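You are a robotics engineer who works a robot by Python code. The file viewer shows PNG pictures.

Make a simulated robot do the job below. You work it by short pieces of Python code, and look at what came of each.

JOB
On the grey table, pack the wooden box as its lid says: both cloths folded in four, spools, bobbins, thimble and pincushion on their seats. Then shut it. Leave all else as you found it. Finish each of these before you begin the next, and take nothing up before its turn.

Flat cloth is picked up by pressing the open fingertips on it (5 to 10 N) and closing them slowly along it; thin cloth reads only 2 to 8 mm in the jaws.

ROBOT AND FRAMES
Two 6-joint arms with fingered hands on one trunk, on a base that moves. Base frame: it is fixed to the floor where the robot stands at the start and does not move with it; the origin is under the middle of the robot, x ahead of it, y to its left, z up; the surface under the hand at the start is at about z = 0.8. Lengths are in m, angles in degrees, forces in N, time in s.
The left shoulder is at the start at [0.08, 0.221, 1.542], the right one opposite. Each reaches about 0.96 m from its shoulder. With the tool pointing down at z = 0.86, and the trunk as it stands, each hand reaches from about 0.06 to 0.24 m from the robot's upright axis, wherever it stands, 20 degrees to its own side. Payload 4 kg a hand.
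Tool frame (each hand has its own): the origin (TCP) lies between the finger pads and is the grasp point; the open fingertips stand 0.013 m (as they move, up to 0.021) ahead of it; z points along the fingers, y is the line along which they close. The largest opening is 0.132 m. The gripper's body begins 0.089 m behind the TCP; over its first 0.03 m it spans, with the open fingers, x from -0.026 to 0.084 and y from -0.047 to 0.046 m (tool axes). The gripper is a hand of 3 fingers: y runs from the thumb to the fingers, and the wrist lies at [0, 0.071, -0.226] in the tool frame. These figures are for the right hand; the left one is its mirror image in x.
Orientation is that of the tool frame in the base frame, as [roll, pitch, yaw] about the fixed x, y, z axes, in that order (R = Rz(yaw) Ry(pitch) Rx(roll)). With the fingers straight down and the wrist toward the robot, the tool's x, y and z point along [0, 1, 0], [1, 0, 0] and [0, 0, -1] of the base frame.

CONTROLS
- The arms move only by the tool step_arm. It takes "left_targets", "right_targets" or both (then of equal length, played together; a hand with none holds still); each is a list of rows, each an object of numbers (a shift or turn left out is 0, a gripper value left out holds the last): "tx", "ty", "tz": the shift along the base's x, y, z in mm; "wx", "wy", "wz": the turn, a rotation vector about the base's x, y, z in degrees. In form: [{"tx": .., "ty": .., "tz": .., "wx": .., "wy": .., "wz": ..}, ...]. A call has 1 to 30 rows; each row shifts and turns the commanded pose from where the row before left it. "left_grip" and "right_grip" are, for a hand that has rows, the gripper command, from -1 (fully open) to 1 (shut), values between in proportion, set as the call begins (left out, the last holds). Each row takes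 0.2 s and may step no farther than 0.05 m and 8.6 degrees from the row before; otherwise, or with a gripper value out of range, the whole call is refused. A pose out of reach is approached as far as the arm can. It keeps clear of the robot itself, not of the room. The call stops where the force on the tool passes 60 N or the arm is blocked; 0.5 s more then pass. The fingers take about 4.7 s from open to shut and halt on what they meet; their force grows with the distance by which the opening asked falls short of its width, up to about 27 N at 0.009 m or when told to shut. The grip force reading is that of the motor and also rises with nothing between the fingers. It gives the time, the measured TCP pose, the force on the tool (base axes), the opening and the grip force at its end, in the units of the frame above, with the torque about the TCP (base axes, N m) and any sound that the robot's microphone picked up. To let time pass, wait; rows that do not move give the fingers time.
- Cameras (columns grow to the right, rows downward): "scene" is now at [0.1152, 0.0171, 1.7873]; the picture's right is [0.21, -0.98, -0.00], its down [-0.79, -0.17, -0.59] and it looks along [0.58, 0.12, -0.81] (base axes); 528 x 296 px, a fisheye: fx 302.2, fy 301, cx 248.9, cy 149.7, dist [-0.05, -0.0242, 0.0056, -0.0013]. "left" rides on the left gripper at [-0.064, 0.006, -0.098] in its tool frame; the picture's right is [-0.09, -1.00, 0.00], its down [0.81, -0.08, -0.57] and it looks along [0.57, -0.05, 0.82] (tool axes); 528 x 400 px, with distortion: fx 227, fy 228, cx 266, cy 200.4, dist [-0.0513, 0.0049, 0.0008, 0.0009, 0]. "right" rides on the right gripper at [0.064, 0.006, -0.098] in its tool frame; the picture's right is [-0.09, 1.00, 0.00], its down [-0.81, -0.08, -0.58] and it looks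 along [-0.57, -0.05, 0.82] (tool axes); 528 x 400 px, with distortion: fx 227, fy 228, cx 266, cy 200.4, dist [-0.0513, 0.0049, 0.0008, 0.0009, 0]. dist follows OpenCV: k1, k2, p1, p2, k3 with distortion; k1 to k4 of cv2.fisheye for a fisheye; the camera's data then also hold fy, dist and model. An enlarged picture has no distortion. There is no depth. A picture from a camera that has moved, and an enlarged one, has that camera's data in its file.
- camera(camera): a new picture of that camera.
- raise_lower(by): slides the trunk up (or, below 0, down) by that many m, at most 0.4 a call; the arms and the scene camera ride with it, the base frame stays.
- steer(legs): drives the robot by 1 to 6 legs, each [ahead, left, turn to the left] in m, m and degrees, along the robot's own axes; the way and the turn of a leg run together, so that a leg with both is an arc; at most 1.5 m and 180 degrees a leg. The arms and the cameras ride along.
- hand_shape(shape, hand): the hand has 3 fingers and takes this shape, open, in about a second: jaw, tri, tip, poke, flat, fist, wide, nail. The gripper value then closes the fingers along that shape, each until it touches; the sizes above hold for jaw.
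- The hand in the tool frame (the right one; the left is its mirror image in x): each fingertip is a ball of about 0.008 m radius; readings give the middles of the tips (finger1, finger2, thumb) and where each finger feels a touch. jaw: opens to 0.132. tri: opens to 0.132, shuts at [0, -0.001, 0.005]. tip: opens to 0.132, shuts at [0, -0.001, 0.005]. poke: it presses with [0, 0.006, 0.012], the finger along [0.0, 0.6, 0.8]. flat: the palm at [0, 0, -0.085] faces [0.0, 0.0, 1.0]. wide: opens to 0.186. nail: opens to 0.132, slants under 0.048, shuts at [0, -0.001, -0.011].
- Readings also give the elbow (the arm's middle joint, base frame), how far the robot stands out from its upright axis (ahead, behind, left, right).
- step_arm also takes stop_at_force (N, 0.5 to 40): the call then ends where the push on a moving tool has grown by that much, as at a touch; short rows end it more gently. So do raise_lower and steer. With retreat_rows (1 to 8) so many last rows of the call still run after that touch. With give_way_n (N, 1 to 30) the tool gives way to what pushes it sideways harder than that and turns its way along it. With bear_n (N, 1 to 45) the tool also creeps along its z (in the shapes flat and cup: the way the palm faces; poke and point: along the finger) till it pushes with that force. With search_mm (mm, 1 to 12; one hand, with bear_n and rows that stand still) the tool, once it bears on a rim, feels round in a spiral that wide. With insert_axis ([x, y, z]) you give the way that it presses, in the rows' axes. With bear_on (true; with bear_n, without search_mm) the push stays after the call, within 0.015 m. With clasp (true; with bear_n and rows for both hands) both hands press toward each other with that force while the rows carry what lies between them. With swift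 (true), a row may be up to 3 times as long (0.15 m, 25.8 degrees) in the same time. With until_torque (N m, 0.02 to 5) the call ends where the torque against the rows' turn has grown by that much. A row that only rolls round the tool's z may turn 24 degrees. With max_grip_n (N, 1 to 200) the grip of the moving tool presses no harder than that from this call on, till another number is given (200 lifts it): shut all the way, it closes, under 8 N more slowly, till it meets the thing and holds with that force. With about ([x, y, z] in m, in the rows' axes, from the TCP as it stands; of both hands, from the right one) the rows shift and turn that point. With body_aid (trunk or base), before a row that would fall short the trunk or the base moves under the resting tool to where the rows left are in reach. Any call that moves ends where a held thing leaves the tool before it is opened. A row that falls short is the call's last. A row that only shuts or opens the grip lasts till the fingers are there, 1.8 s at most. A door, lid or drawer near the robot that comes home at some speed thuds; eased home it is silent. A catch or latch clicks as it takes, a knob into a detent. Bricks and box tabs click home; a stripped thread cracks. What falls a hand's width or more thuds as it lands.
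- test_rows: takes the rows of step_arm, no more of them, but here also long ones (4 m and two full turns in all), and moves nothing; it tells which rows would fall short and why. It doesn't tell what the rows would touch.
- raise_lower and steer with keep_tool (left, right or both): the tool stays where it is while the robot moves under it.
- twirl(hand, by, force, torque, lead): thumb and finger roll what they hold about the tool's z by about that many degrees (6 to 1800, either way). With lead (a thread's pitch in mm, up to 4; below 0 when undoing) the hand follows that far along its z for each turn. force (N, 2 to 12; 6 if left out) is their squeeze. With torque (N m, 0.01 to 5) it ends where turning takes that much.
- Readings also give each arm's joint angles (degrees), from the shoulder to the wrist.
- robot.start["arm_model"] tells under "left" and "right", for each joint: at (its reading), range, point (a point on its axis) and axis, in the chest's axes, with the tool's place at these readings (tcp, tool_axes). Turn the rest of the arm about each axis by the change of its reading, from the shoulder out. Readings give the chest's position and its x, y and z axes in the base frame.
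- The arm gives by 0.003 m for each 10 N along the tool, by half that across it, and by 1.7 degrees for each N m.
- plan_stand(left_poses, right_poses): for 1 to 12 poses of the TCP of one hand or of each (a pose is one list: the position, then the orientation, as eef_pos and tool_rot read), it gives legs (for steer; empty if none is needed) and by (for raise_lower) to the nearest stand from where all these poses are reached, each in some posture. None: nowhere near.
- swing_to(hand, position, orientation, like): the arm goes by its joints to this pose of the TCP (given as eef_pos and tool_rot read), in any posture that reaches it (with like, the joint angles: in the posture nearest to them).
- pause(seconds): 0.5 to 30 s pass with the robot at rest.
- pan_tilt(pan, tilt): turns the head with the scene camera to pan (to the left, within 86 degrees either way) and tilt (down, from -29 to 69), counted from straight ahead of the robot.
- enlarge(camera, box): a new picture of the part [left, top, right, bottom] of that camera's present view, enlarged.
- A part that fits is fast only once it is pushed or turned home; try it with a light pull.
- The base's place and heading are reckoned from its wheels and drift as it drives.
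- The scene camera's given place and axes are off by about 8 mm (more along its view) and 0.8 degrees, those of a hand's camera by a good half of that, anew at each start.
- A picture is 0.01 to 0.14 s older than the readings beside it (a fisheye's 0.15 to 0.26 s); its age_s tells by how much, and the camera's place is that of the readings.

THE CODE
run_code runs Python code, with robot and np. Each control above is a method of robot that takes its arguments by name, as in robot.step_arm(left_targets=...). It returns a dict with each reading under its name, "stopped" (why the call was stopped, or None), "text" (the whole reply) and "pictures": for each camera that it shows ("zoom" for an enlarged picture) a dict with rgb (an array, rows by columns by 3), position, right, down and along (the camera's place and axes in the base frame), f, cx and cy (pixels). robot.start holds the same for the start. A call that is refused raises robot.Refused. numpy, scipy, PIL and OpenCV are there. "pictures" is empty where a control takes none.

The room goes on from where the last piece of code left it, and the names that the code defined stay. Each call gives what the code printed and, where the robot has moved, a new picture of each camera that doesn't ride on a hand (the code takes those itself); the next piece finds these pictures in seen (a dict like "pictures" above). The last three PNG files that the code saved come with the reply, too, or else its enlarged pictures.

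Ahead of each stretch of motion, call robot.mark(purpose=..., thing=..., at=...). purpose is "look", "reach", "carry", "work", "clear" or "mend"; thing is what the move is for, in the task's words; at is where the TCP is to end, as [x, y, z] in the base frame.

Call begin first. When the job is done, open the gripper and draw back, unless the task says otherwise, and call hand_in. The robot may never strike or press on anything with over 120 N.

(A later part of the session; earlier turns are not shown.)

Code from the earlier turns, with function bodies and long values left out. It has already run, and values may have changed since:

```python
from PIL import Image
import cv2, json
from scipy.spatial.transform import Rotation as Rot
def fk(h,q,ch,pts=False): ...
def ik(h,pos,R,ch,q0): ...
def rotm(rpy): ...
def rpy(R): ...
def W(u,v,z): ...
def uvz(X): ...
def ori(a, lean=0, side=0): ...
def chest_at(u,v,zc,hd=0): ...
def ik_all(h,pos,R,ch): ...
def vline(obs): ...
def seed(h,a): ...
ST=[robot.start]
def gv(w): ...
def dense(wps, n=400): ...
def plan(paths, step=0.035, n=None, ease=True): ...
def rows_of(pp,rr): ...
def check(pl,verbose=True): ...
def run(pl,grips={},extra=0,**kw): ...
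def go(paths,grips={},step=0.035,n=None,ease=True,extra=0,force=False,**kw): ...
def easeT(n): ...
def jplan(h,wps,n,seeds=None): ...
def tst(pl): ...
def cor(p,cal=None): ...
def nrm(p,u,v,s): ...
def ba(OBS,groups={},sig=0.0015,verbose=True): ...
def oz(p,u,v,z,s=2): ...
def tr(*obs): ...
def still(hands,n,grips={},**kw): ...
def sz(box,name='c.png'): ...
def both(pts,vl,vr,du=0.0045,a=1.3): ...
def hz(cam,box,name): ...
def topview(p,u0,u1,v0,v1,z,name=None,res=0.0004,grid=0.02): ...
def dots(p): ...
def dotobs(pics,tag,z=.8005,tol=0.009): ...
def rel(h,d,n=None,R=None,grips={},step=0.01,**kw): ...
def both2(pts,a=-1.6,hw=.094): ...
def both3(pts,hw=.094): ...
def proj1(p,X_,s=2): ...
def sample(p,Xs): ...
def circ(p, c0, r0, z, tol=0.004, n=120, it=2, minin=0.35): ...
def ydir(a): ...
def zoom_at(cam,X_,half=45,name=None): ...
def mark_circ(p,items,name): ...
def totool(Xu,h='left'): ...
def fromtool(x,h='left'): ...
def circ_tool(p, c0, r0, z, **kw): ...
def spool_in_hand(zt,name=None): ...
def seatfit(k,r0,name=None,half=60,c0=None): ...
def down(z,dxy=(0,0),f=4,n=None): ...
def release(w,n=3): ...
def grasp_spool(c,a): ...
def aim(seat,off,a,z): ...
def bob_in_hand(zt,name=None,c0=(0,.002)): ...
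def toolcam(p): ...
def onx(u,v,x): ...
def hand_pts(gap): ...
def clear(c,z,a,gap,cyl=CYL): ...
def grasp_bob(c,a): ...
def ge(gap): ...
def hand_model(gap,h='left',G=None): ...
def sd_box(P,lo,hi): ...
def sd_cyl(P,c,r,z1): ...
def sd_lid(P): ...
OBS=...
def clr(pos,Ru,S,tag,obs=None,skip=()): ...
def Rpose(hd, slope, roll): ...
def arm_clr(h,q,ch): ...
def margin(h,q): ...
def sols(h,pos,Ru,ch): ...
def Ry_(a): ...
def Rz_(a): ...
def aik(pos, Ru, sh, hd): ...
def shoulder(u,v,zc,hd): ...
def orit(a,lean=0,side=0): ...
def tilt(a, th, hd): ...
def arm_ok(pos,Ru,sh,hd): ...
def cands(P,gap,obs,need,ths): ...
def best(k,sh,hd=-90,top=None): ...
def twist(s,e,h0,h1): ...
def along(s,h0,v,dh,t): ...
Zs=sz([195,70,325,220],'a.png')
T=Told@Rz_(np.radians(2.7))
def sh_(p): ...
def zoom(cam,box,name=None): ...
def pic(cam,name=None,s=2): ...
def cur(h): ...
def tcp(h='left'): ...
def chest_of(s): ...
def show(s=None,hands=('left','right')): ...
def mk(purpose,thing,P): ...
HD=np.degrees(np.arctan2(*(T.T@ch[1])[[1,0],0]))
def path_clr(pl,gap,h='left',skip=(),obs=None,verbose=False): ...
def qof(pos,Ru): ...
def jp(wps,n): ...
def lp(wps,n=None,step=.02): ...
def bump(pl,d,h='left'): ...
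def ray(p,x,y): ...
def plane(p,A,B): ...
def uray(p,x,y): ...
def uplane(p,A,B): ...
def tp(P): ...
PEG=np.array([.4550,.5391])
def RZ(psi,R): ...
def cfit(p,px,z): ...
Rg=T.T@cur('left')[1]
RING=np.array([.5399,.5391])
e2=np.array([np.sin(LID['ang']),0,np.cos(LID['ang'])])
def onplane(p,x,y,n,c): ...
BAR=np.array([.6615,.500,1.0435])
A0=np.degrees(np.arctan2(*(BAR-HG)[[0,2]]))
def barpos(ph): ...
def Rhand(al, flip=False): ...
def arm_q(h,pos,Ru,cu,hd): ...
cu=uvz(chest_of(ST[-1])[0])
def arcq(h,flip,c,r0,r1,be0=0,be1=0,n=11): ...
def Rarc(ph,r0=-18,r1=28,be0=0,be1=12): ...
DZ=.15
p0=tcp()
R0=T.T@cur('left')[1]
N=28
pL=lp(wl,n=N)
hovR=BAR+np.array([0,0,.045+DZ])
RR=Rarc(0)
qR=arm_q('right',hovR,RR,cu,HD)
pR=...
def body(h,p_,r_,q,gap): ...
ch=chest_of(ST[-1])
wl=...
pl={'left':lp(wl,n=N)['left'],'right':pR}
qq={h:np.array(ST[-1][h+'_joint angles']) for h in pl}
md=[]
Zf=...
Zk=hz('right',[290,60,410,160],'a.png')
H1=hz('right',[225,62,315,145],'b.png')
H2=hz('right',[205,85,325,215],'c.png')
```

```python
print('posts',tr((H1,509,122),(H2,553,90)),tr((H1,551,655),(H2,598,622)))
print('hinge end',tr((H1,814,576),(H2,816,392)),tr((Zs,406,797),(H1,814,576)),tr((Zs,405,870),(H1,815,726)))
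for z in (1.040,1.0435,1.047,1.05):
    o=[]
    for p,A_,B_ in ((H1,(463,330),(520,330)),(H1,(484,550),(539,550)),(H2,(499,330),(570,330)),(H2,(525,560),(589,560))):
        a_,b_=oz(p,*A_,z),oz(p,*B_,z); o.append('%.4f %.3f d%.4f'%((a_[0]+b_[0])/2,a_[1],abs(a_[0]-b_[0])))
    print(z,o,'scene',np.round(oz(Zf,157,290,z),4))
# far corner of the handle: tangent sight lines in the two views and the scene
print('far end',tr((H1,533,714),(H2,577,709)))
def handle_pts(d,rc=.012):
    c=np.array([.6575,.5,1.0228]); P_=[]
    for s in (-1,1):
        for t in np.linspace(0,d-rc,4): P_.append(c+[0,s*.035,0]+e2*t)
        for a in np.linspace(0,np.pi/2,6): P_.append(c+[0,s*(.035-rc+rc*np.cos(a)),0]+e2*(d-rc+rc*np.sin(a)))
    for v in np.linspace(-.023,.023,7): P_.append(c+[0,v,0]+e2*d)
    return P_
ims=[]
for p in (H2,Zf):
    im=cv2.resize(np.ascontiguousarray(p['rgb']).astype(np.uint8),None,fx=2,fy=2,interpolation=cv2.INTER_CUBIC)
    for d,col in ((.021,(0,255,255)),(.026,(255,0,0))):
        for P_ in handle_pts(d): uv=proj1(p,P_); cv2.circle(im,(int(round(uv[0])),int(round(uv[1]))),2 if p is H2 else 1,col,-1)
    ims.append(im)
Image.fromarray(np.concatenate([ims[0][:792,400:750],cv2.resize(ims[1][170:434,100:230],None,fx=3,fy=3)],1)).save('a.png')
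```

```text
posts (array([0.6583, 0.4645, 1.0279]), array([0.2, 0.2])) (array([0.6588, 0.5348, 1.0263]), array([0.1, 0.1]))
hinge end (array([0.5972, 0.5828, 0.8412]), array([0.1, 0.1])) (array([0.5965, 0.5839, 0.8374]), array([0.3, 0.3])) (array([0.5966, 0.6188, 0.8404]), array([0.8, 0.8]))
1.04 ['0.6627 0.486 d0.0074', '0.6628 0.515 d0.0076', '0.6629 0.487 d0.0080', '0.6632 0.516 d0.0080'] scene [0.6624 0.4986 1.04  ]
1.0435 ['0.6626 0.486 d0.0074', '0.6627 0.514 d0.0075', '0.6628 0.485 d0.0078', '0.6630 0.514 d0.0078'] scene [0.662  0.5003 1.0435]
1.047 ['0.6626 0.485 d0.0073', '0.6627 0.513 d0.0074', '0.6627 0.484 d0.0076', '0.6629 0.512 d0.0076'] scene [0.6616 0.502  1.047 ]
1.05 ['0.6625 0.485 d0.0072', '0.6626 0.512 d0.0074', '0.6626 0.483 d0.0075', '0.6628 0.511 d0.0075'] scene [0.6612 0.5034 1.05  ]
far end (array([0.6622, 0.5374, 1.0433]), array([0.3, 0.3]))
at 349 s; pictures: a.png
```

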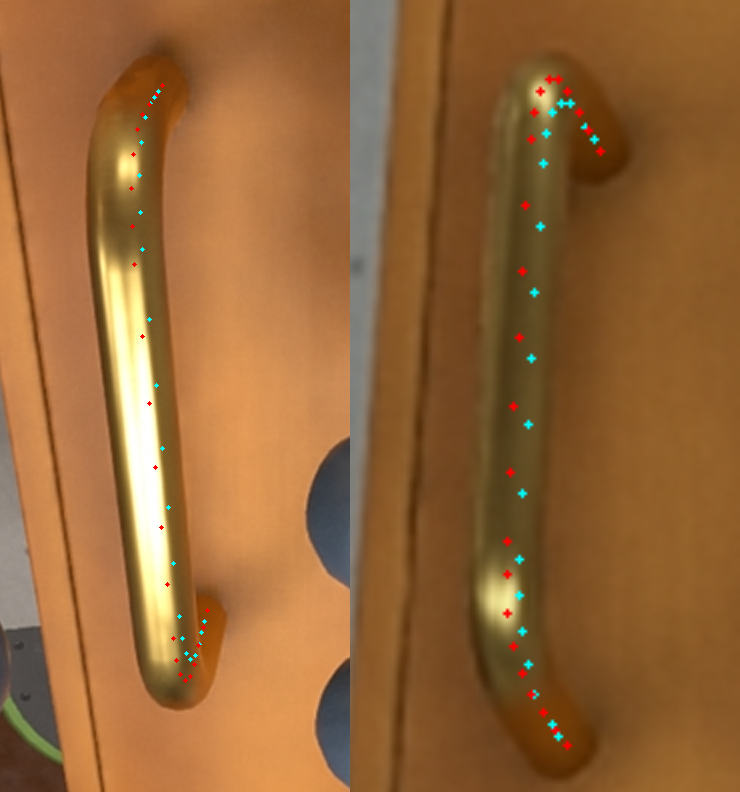

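```python
HG=np.array([.597,.500,.840]); BAR=np.array([.6627,.500,1.0485]); RAD=np.hypot(*(BAR-HG)[[0,2]]); A0=np.degrees(np.arctan2(*(BAR-HG)[[0,2]])); print(RAD,A0,barpos(99.8))
BT=np.array([0,-.0005,-.001])
def apose(ph): R=Rarc(ph); return barpos(ph)-R@BT,R
def arcplan(ph0,ph1,n,ease=True):
    t=easeT(n) if ease else np.linspace(0,1,n+1); P_=[apose(ph0+(ph1-ph0)*x) for x in t]
    pp=np.array([W(*p) for p,r in P_]); rr=Rot.from_matrix([T@r for p,r in P_]); p_,R_=cur('right'); fade=np.clip(1-t*2,0,1)
    pp=pp+np.outer(fade,p_-pp[0]); rr=Rot.from_rotvec(np.outer(fade,(Rot.from_matrix(R_)*rr[0].inv()).as_rotvec()))*rr
    return {'right':(pp,rr)}
g,R=apose(0); mk('reach','lid handle',g)
run(plan({'right':[(W(*g),T@R)]},n=6),stop_at_force=3)
if ST[-1]['stopped'] is None:
    still(('right',),4,{'right':gv(.005)},max_grip_n=5); print(ST[-1]['right_fingertips'])
    H3=hz('right',[205,105,325,235],'a.png')
```

```text
0.21860635855345106 17.49005201932033 [0.3804 0.5    0.8693]
t 350.8 stopped: None
right uvz [0.662  0.5006 1.0471] a 179.9 zaxis [ 0.007  0.003 -1.   ] F [-0.2 -0.1  0.4] gap 0.027 gf 0.1 q [-45.  28.   0.  95.  35. -99. 132.]
t 352.6 stopped: None
right uvz [0.6622 0.5005 1.0466] a 179.9 zaxis [ 0.007  0.003 -1.   ] F [ 0.7 -0.1  0.3] gap 0.0067 gf 5.2 q [-45.  28.   0.  95.  35. -99. 132.]
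right_touch [[0.012, 0.0023, 0.0006], [-0.011, 0.0032, 0.0006], [0.0, -0.0036, 0.0009]]
[[0.0123, 0.0099, 0.0038], [-0.0125, 0.0088, 0.0043], [0.0002, -0.011, 0.0033]]
at 353 s; pictures: scene, a.png
```

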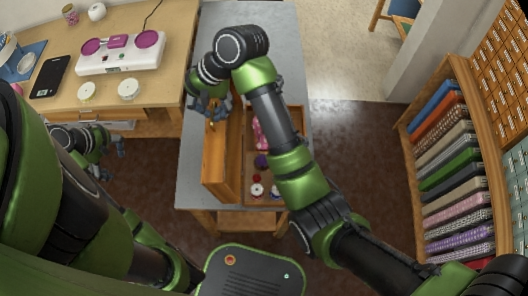

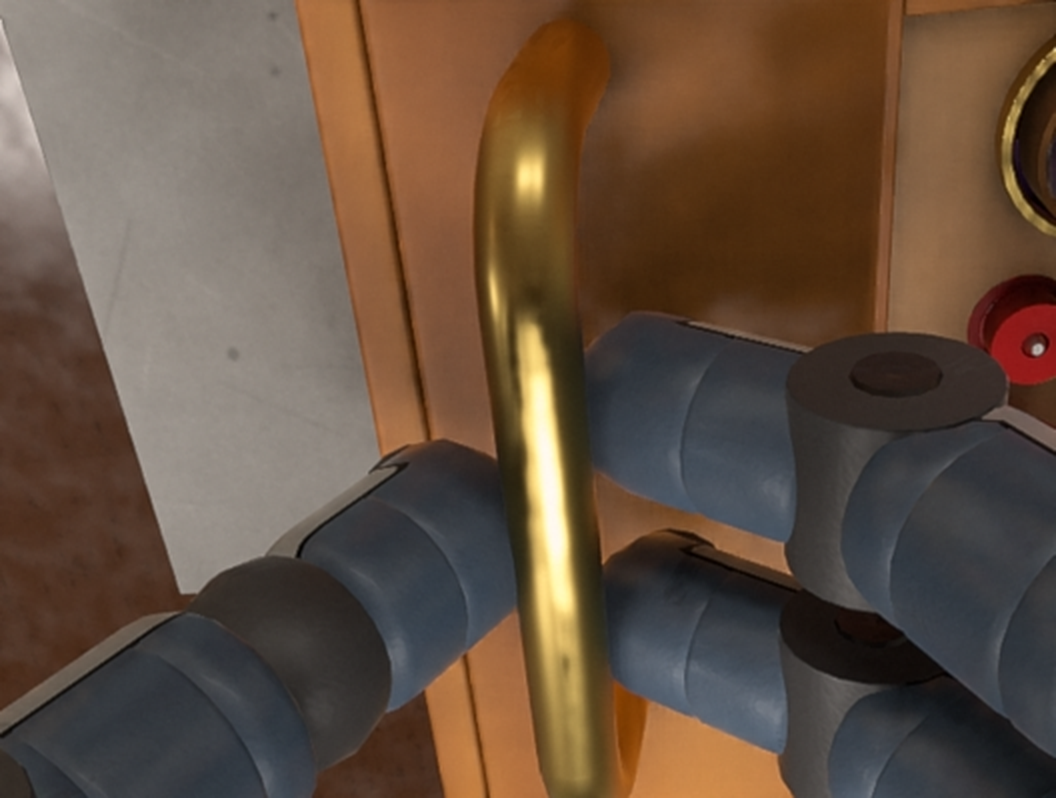

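```python
BAR=np.array([.6627,.500,1.0477]); RAD=np.hypot(*(BAR-HG)[[0,2]]); A0=np.degrees(np.arctan2(*(BAR-HG)[[0,2]]))
def boxchk(name=None):
    Zc=sz([225,150,305,225],name); return [circ(Zc,c,.0165,.877,tol=.004,it=2,minin=.3) for c in ((.5546,.633),(.4995,.633))]
print(boxchk())
full=arcplan(0,100,28); check(full); path_clr(full,.008,'right',obs=('table','box','spools'))
mk('work','lid',apose(99.8)[0])
run(arcplan(0,12,4,False),stop_at_force=5)
print(boxchk('a.png')); H4=hz('right',[205,105,325,235],'b.png')
```

```text
[(array([0.5559, 0.6315]), np.float64(0.016523862920329688), np.float64(0.925)), (array([0.5002, 0.6317]), np.float64(0.01677529012094279), np.float64(0.5166666666666667))]
right n 28 max err 0.0 qmin [ -45.   11.    0.   56.   36. -106.   66.] qmax [  8.  28.   0. 106.  90. -99. 132.]
hand ((0.0199, 'box', 'f'), 28) arm ((0.12, 'lid'), 0) max step 0.017 2.5
t 355.0 stopped: None
right uvz [0.6181 0.5002 1.0557] a -179.7 zaxis [ 0.12  -0.005 -0.993] F [ 1.1  1.6 -1.7] gap 0.0065 gf 4.6 q [ -38.   24.    0.  102.   44. -100.  129.]
right_touch [[0.0116, 0.0047, 0.0021], [-0.0111, 0.003, 0.0014], [0.0006, -0.0036, 0.0007]]
[(array([0.5556, 0.6315]), np.float64(0.0165198763567459), np.float64(0.9166666666666666)), (array([0.5002, 0.6316]), np.float64(0.016587061035477874), np.float64(0.8916666666666667))]
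at 355 s; pictures: scene, a.png, b.png
```

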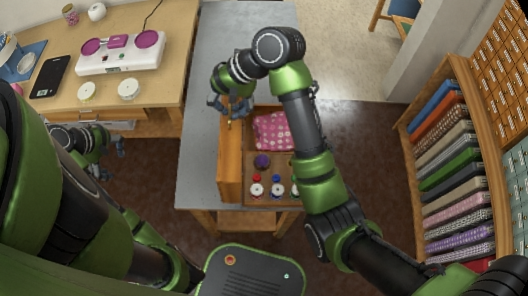

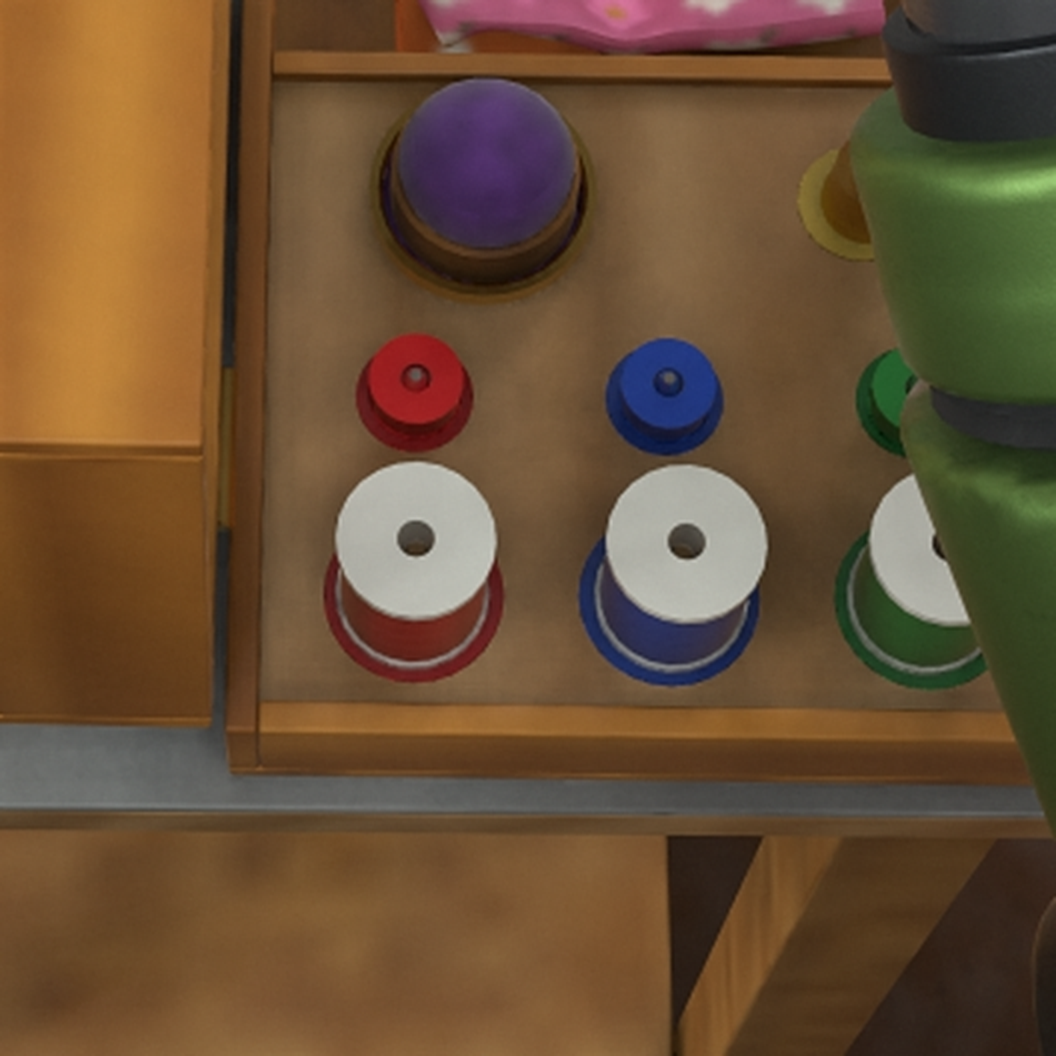

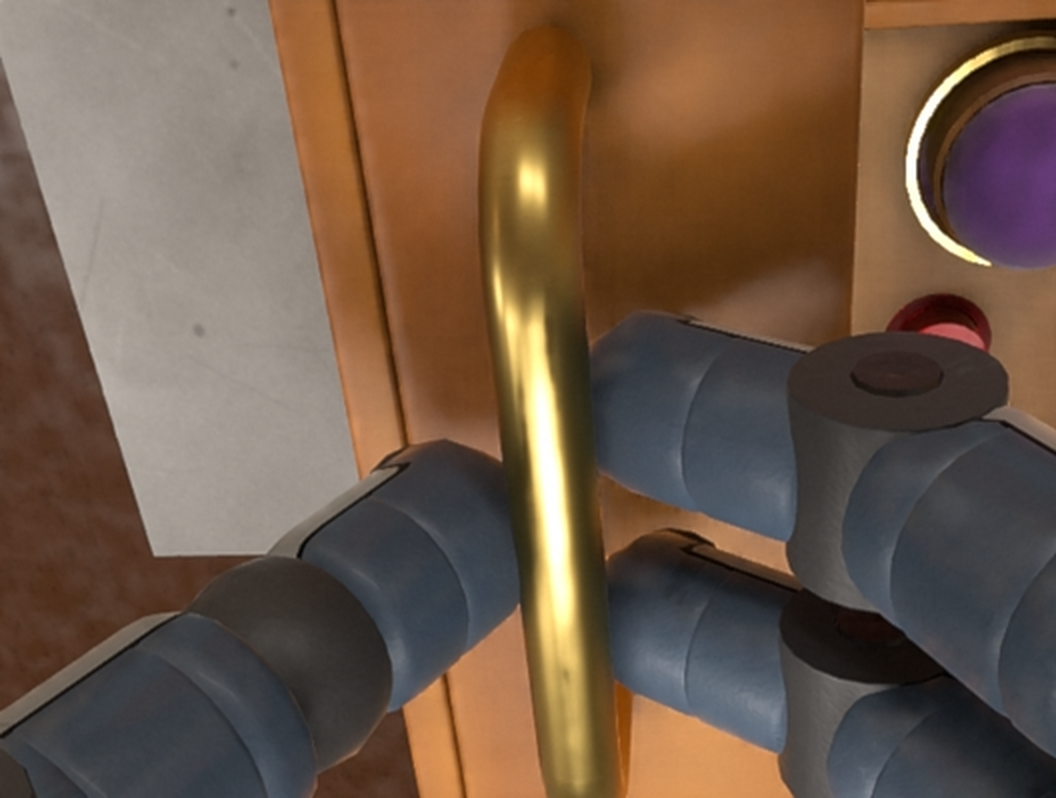

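```python
pl=arcplan(12,93,28)
if tst(pl):
    run(pl); print(ST[-1]['right_fingertips'])
    Zc=sz([200,90,330,225],'a.png'); H5=pic('right','r.png')
```

```text
every row is in reach
t 361.3 stopped: None
right uvz [0.3853 0.5    0.8938] a -179.8 zaxis [ 0.761 -0.185 -0.622] F [0.5 0.4 0.1] gap 0.0057 gf 1.1 q [   6.   12.    0.   69.   89. -105.   74.]
right_touch [[0.0126, 0.0044, 0.0051], [-0.0116, 0.0036, 0.0012], [0.0001, -0.0034, 0.0027]]
[[0.0123, 0.0117, 0.0053], [-0.0119, 0.0096, 0.0054], [-0.0002, -0.0119, 0.0046]]
at 361 s; pictures: scene, a.png, r.png
```

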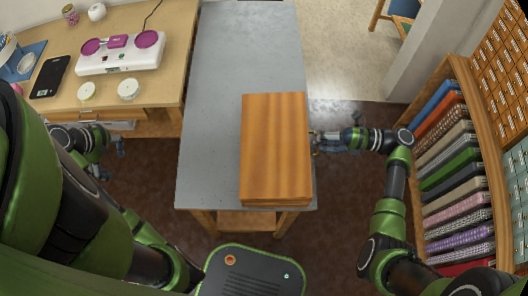

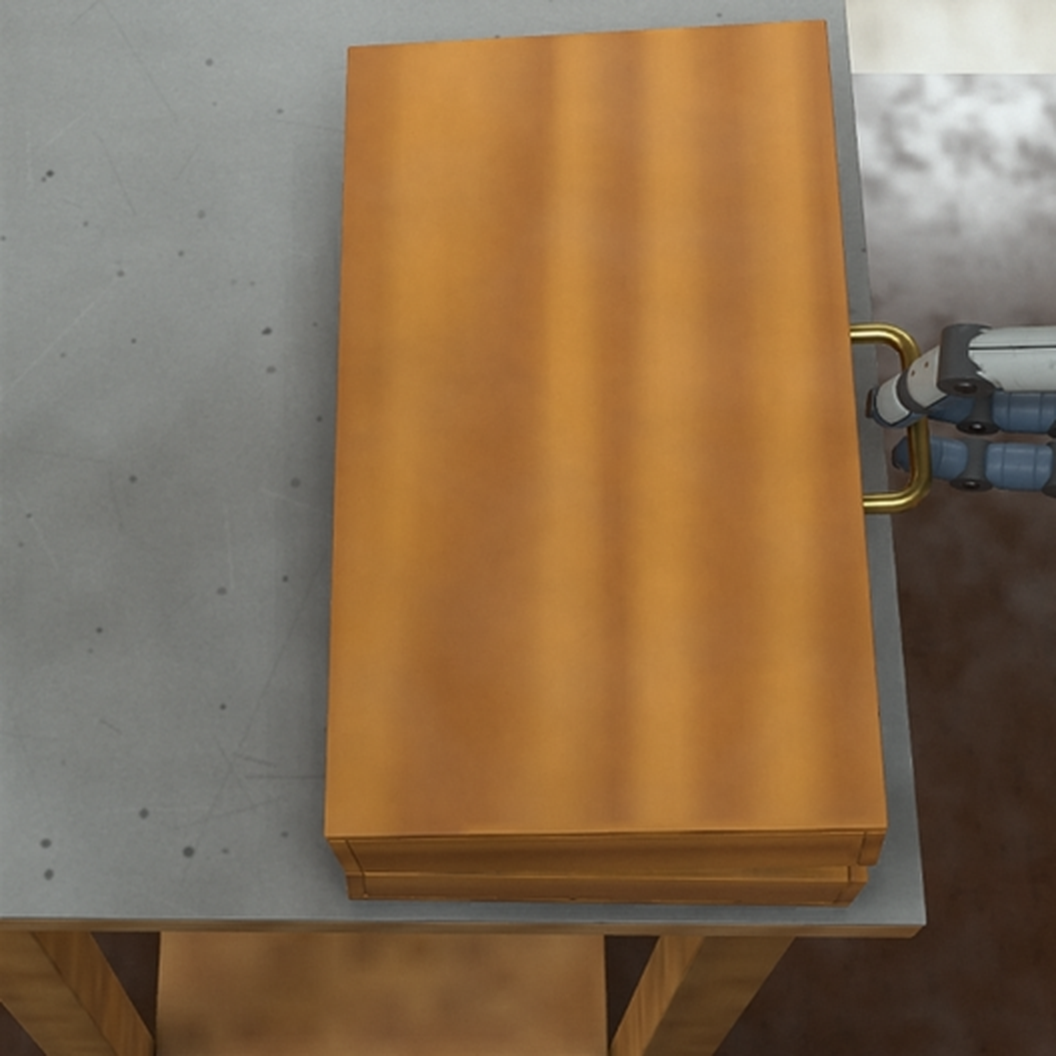

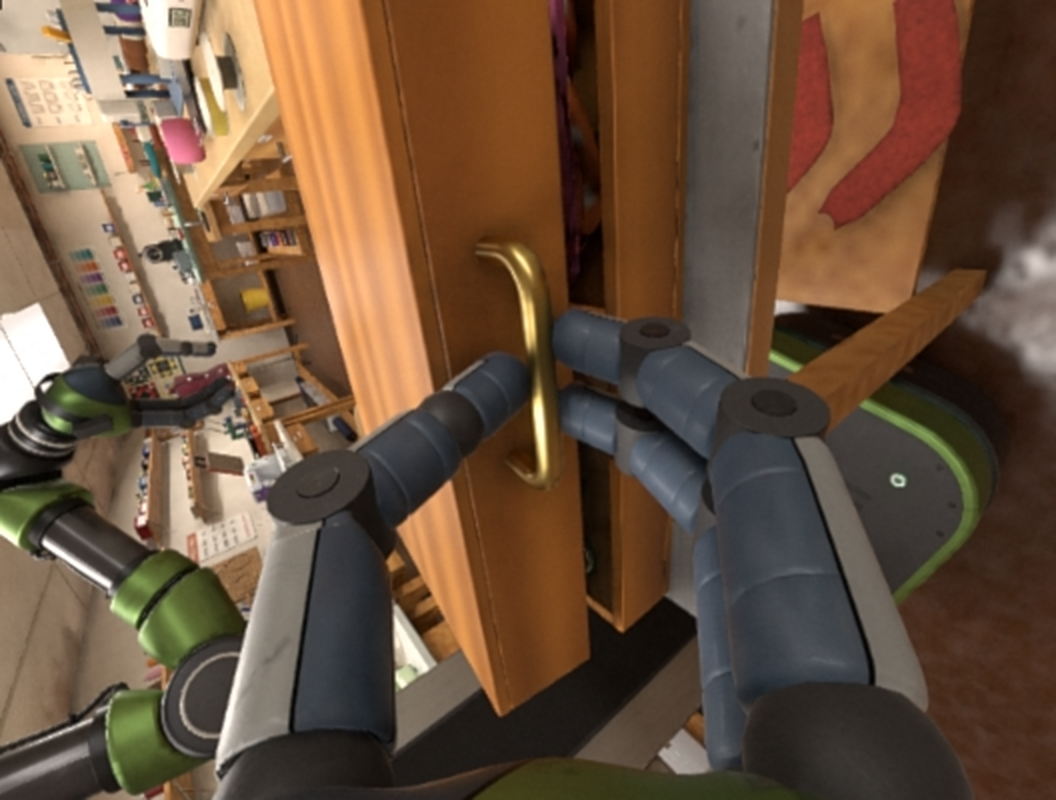

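```python
d=barpos(101.5)-barpos(93); print(d)
rel('right',d,n=8,stop_at_force=3); print(ST[-1]['right_fingertips'])
H5=pic('right','r.png'); H6=hz('right',[230,20,400,330],'b.png'); Zc=sz([230,170,330,225],'a.png')
```

```text
[-0.0058  0.     -0.0318]
t 363.5 stopped: stopped in row 8 (right hand): the force on the tool changed by as much as was asked; the commanded pose now lies on the row's line, as far along as the tool got
right uvz [0.3811 0.5001 0.8678] a -179.9 zaxis [ 0.76  -0.182 -0.624] F [ 0.7 -0.2  1.2] gap 0.0057 gf 0.0 q [   7.   14.    0.   62.   87. -105.   69.]
right_touch [None, None, [0.0011, -0.0044, 0.002]]
heard thud
[[0.0123, 0.0117, 0.0053], [-0.0115, 0.0116, 0.005], [-0.0001, -0.0124, 0.0043]]
at 364 s; pictures: scene, r.png, b.png, a.png
```

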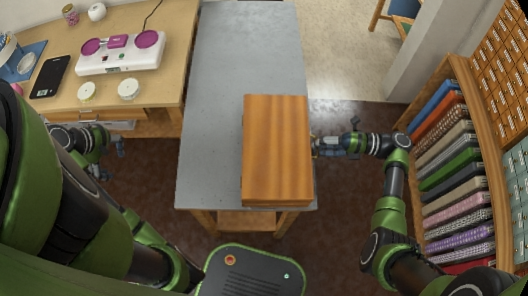

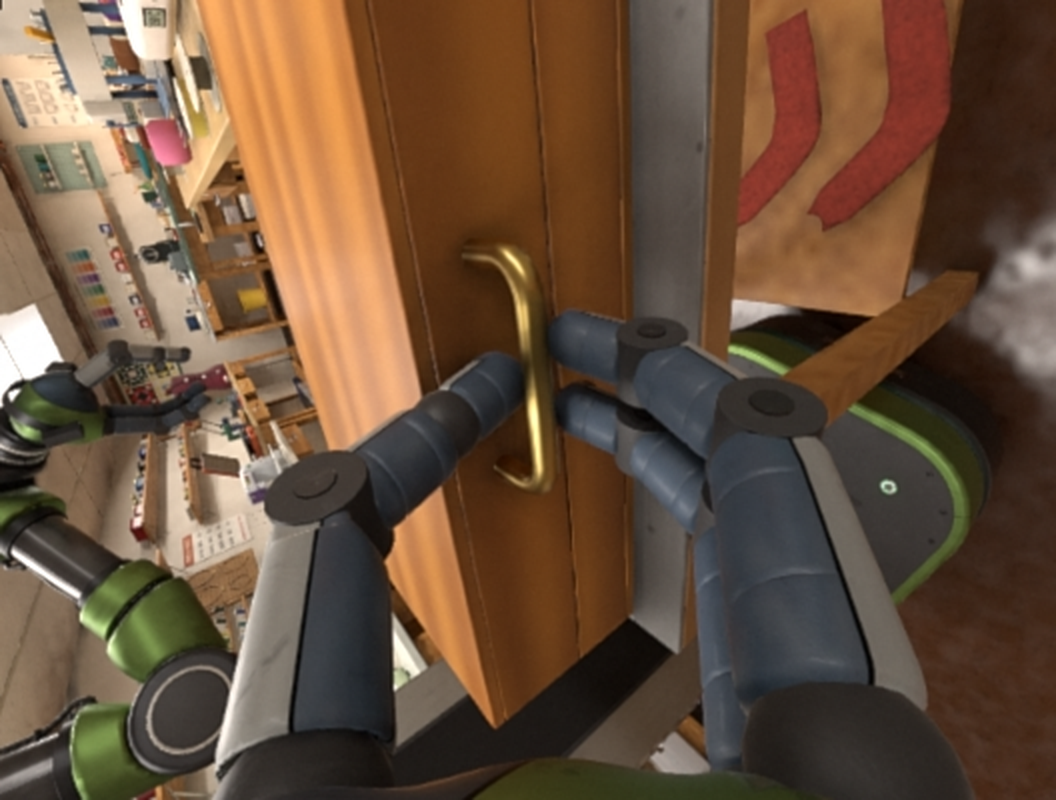

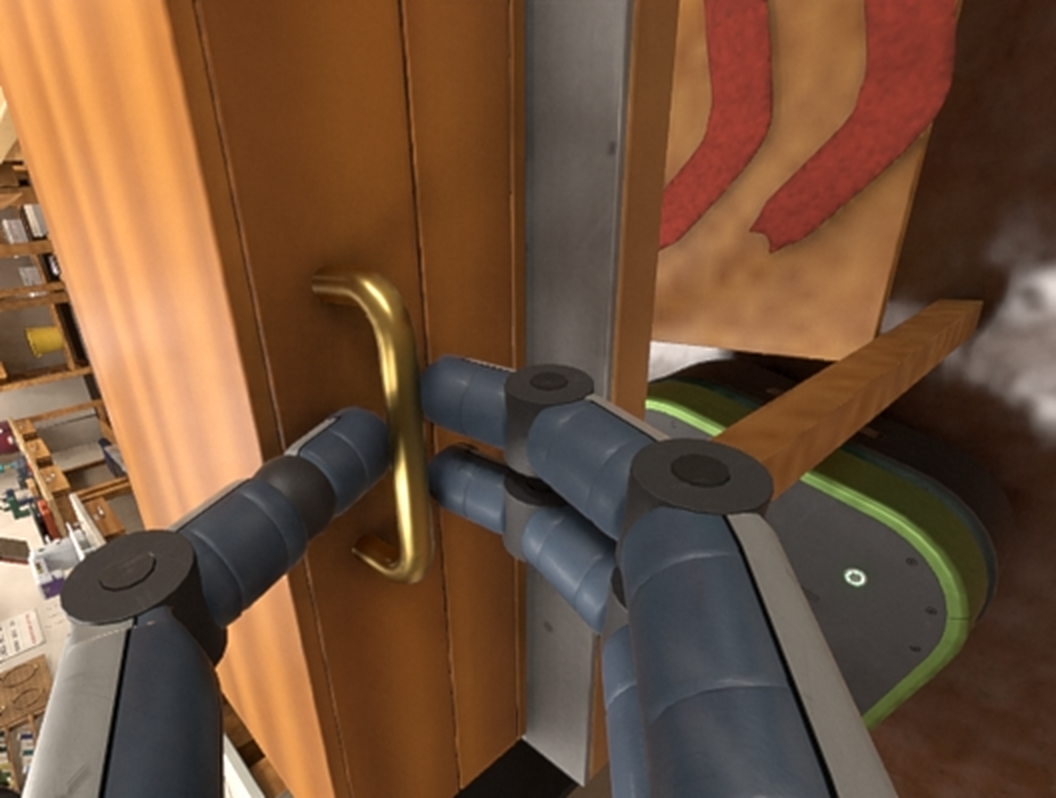

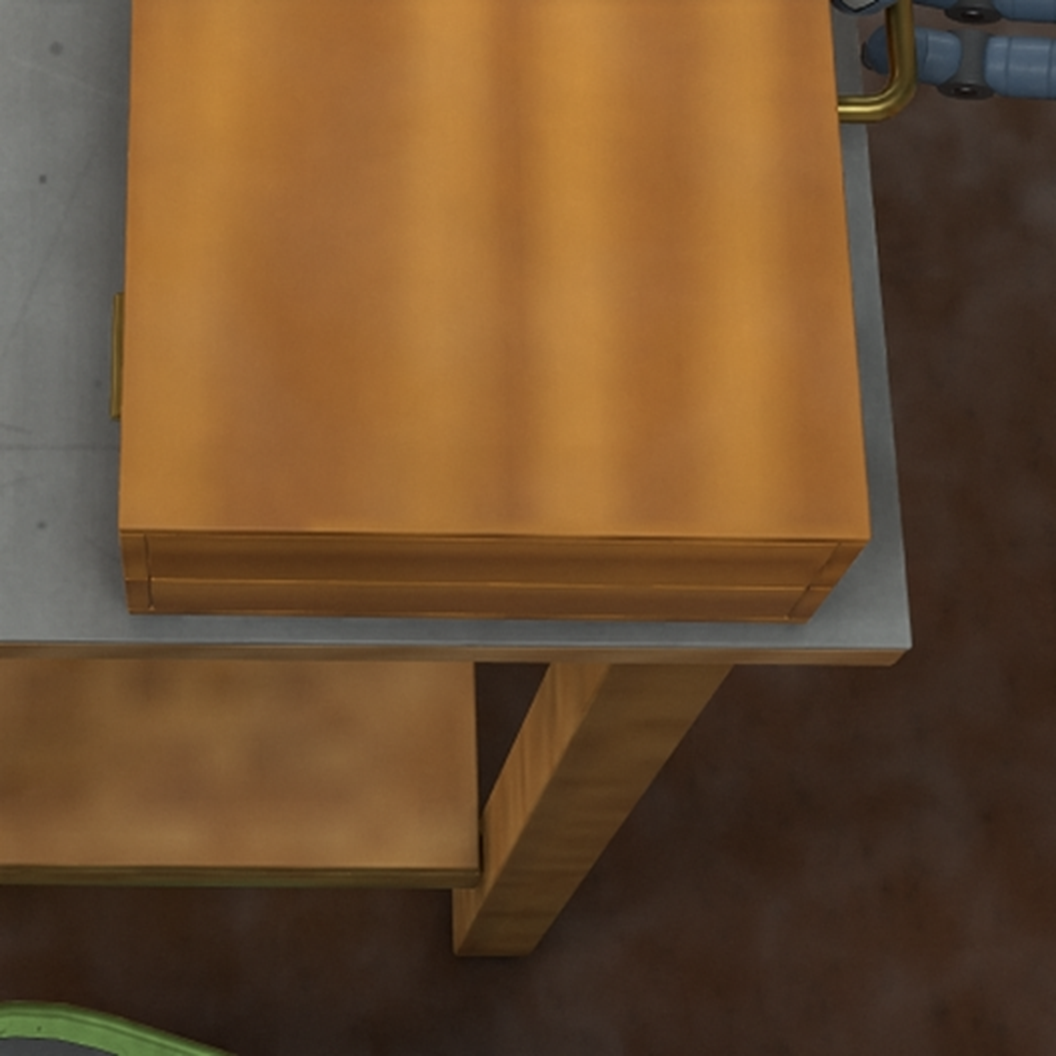

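```python
p0=tcp('right'); R0=T.T@cur('right')[1]; end=p0-R0[:,2]*.06+np.array([-.06,.06,.07])
mk('clear','lid handle',end)
still(('right',),2,{'right':gv(.015)},max_grip_n=200)
if ST[-1]['right_finger_gap']>.012:
    pl=plan({'right':[(W(*(p0-R0[:,2]*.045)),T@R0),(W(*end),T@R0)]},n=12)
    if check(pl) and tst(pl): run(pl,{'right':gv(.08)})
show(); Zc=sz([200,80,330,225],'a.png'); Rr=pic('right','r.png')
print('lid corners',[np.round(oz(Zc,x,y,.89),4) for x,y in ((0,0),)] if 0 else '')
im=topview(Zc,0.36,0.66,0.31,0.70,.89,'b.png',res=0.0004,grid=0.02)
```

```text
t 365.1 stopped: None
right uvz [0.3817 0.4993 0.8686] a -179.7 zaxis [ 0.761 -0.183 -0.622] F [-0.   0.3  1. ] gap 0.0145 gf 0.1 q [   7.   14.    0.   62.   87. -105.   69.]
right n 12 max err 31.0 qmin [   7.    8.    0.   60.   87. -115.   68.] qmax [  21.   15.    0.   88.   94. -105.   91.]
t 365.1 stopped: None
left uvz [0.9293 0.6006 0.9699] a 62.0 zaxis [ 0.006  0.003 -1.   ] F [ 0.5 -0.1 -0.4] gap 0.0467 gf 0.0 q [  66.  -15.    0.  135.   40. -105.  118.]
right uvz [0.3817 0.4993 0.8686] a -179.7 zaxis [ 0.761 -0.183 -0.622] F [-0.   0.3  1. ] gap 0.0145 gf 0.1 q [   7.   14.    0.   62.   87. -105.   69.]
lid corners
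at 365 s; pictures: scene, a.png, r.png, b.png
```

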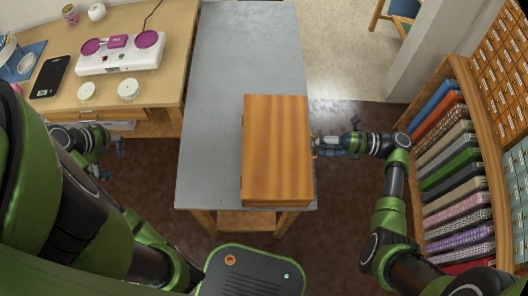

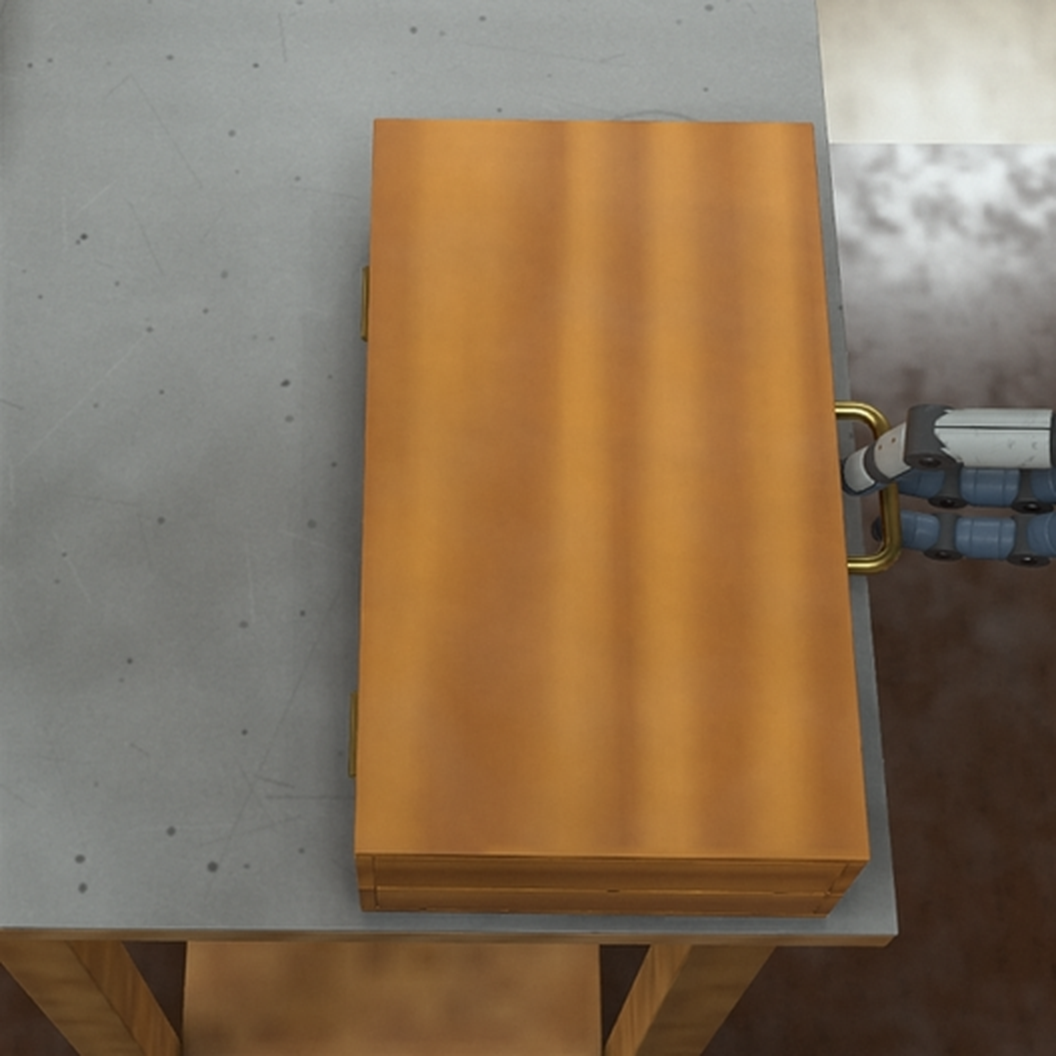

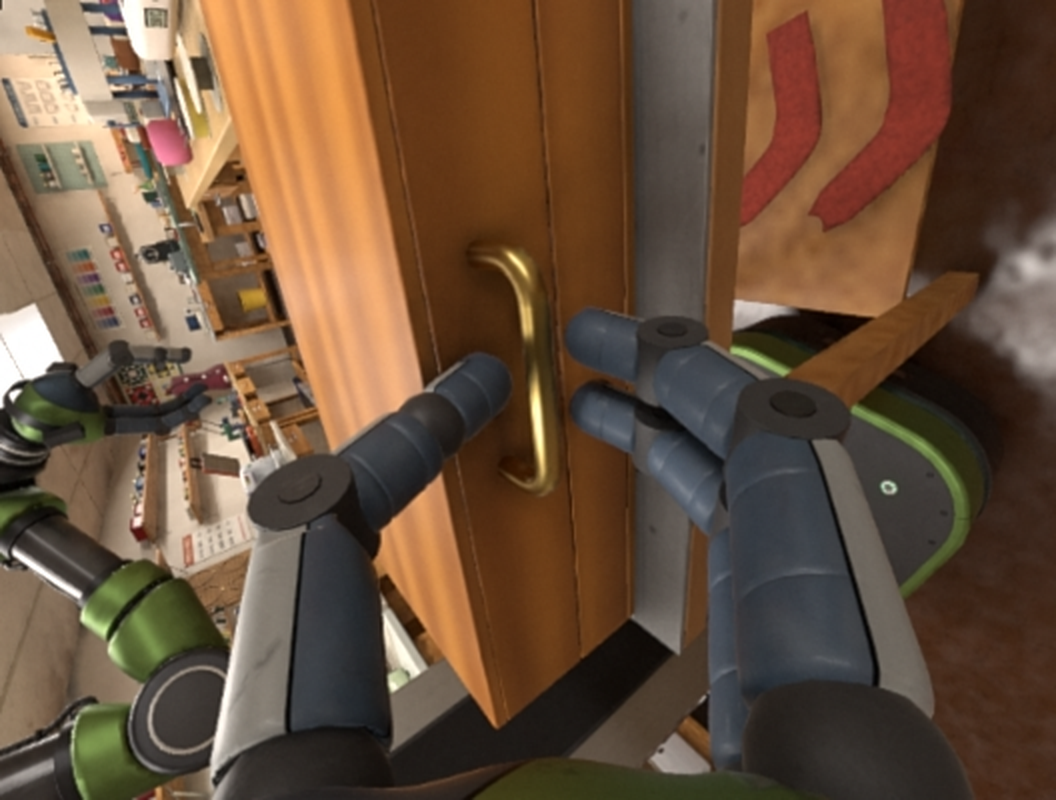

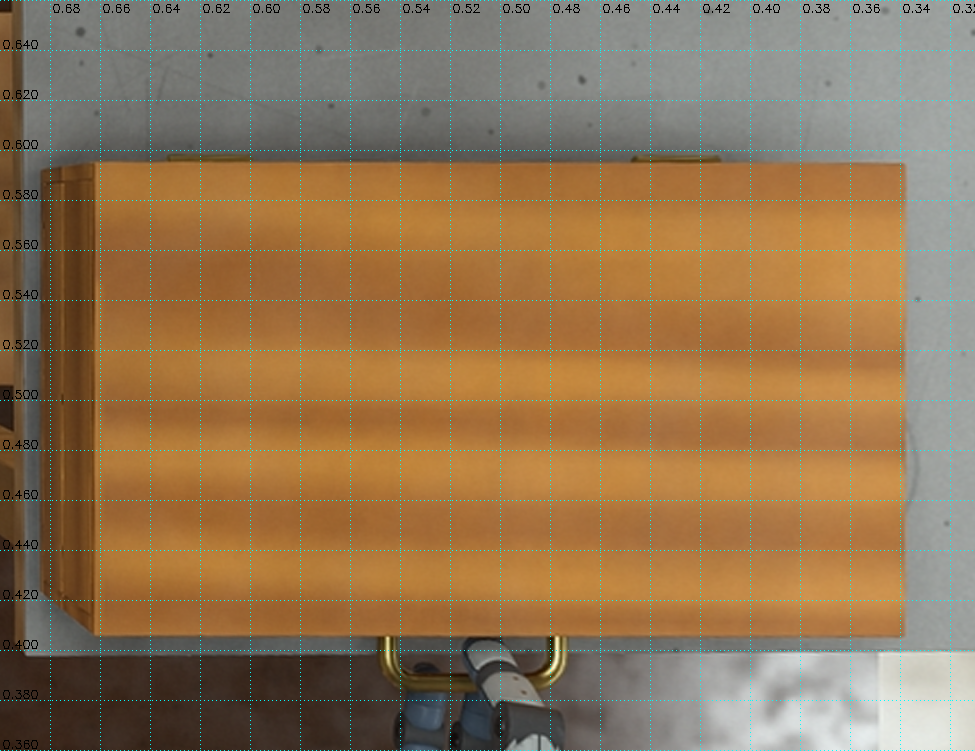

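```python
p0=tcp('right'); R0=T.T@cur('right')[1]; end=np.array([.235,.535,.97])
pl=plan({'right':[(W(*(p0-R0[:,2]*.04)),T@R0),(W(*end),T@RZ(-35,R0))]},n=13)
path_clr(pl,.03,'right',obs=('box','table'))
if check(pl) and tst(pl):
    mk('clear','lid handle',end); run(pl,{'right':gv(.09)})
show(); Sf=pic('scene','s.png'); Zc=sz([170,60,350,230],'a.png')
```

```text
hand ((0.0245, 'box', 'f'), 0) arm ((0.185, 'box'), 0) max step 0.019 4.1
right n 13 max err 0.0 qmin [   7.   -1.    0.   60.   87. -109.   68.] qmax [ 28.  15.   0.  98.  92. -92.  90.]
every row is in reach
t 368.1 stopped: None
right uvz [0.2346 0.5353 0.9695] a 144.8 zaxis [ 0.518 -0.587 -0.622] F [-0.6 -0.5  0.2] gap 0.09 gf 0.0 q [ 29.  -2.   0.  98.  91. -92.  90.]
t 368.1 stopped: None
left uvz [0.9292 0.6006 0.9699] a 62.0 zaxis [ 0.006  0.003 -1.   ] F [ 0.2 -0.2 -0.5] gap 0.0467 gf 0.0 q [  66.  -15.    0.  135.   40. -105.  118.]
right uvz [0.2346 0.5353 0.9695] a 144.8 zaxis [ 0.518 -0.587 -0.622] F [-0.6 -0.5  0.2] gap 0.09 gf 0.0 q [ 29.  -2.   0.  98.  91. -92.  90.]
at 368 s; pictures: scene, s.png, a.png
```

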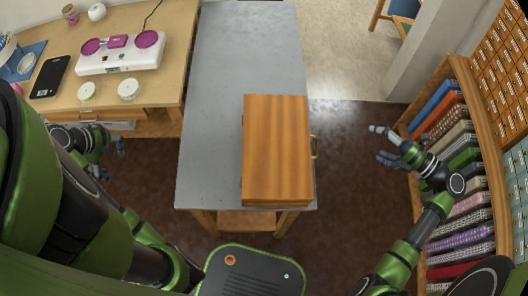

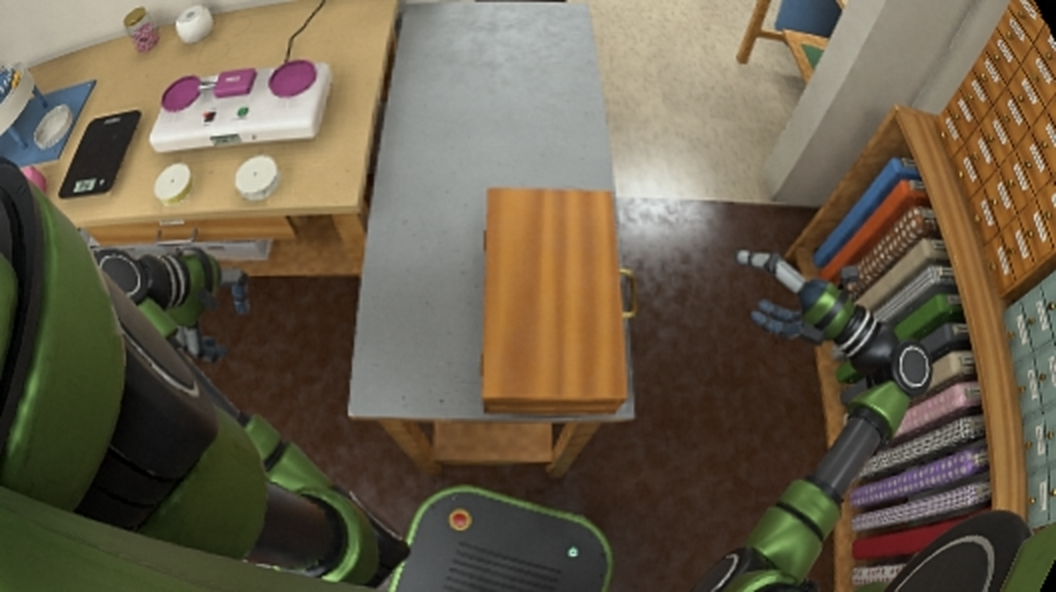

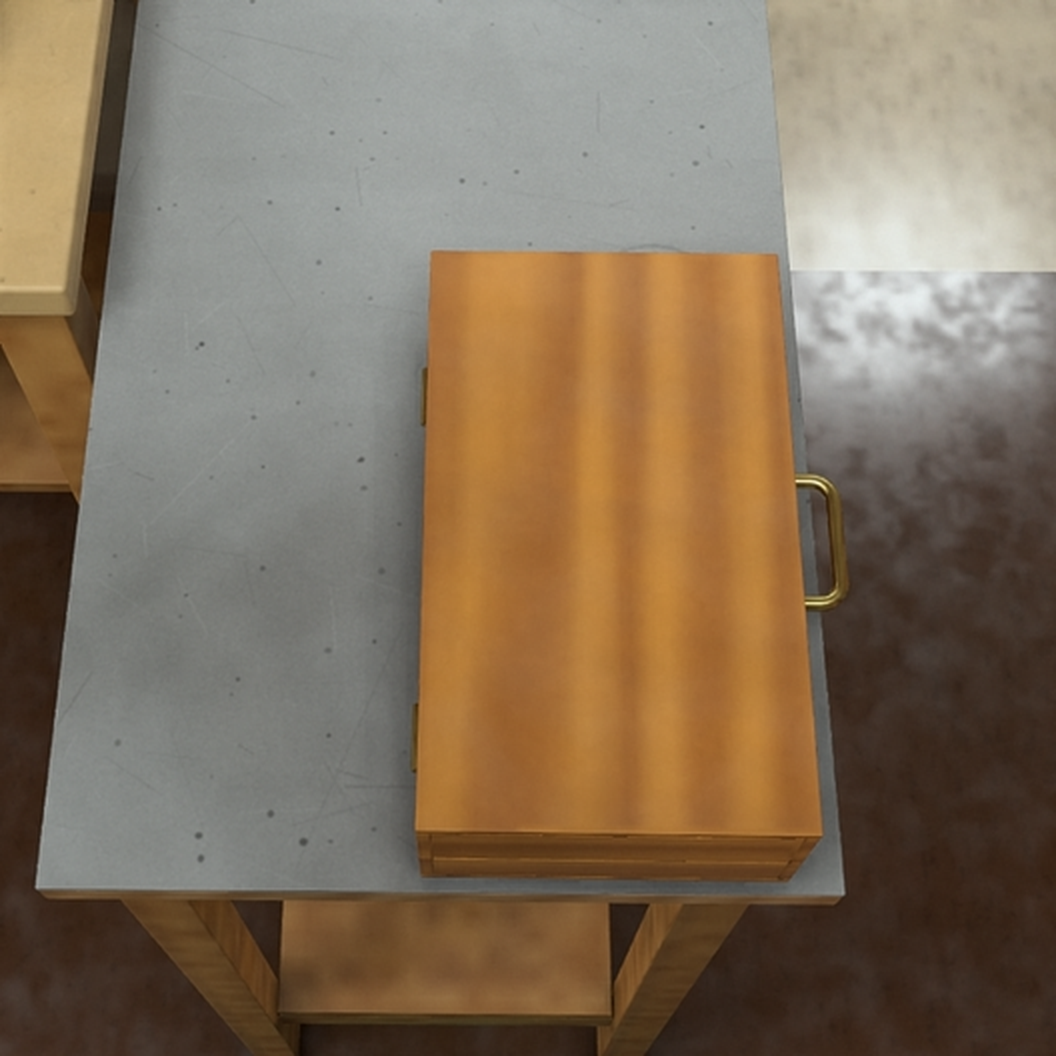

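Request:
hand_in()

```text
Handed in.
```

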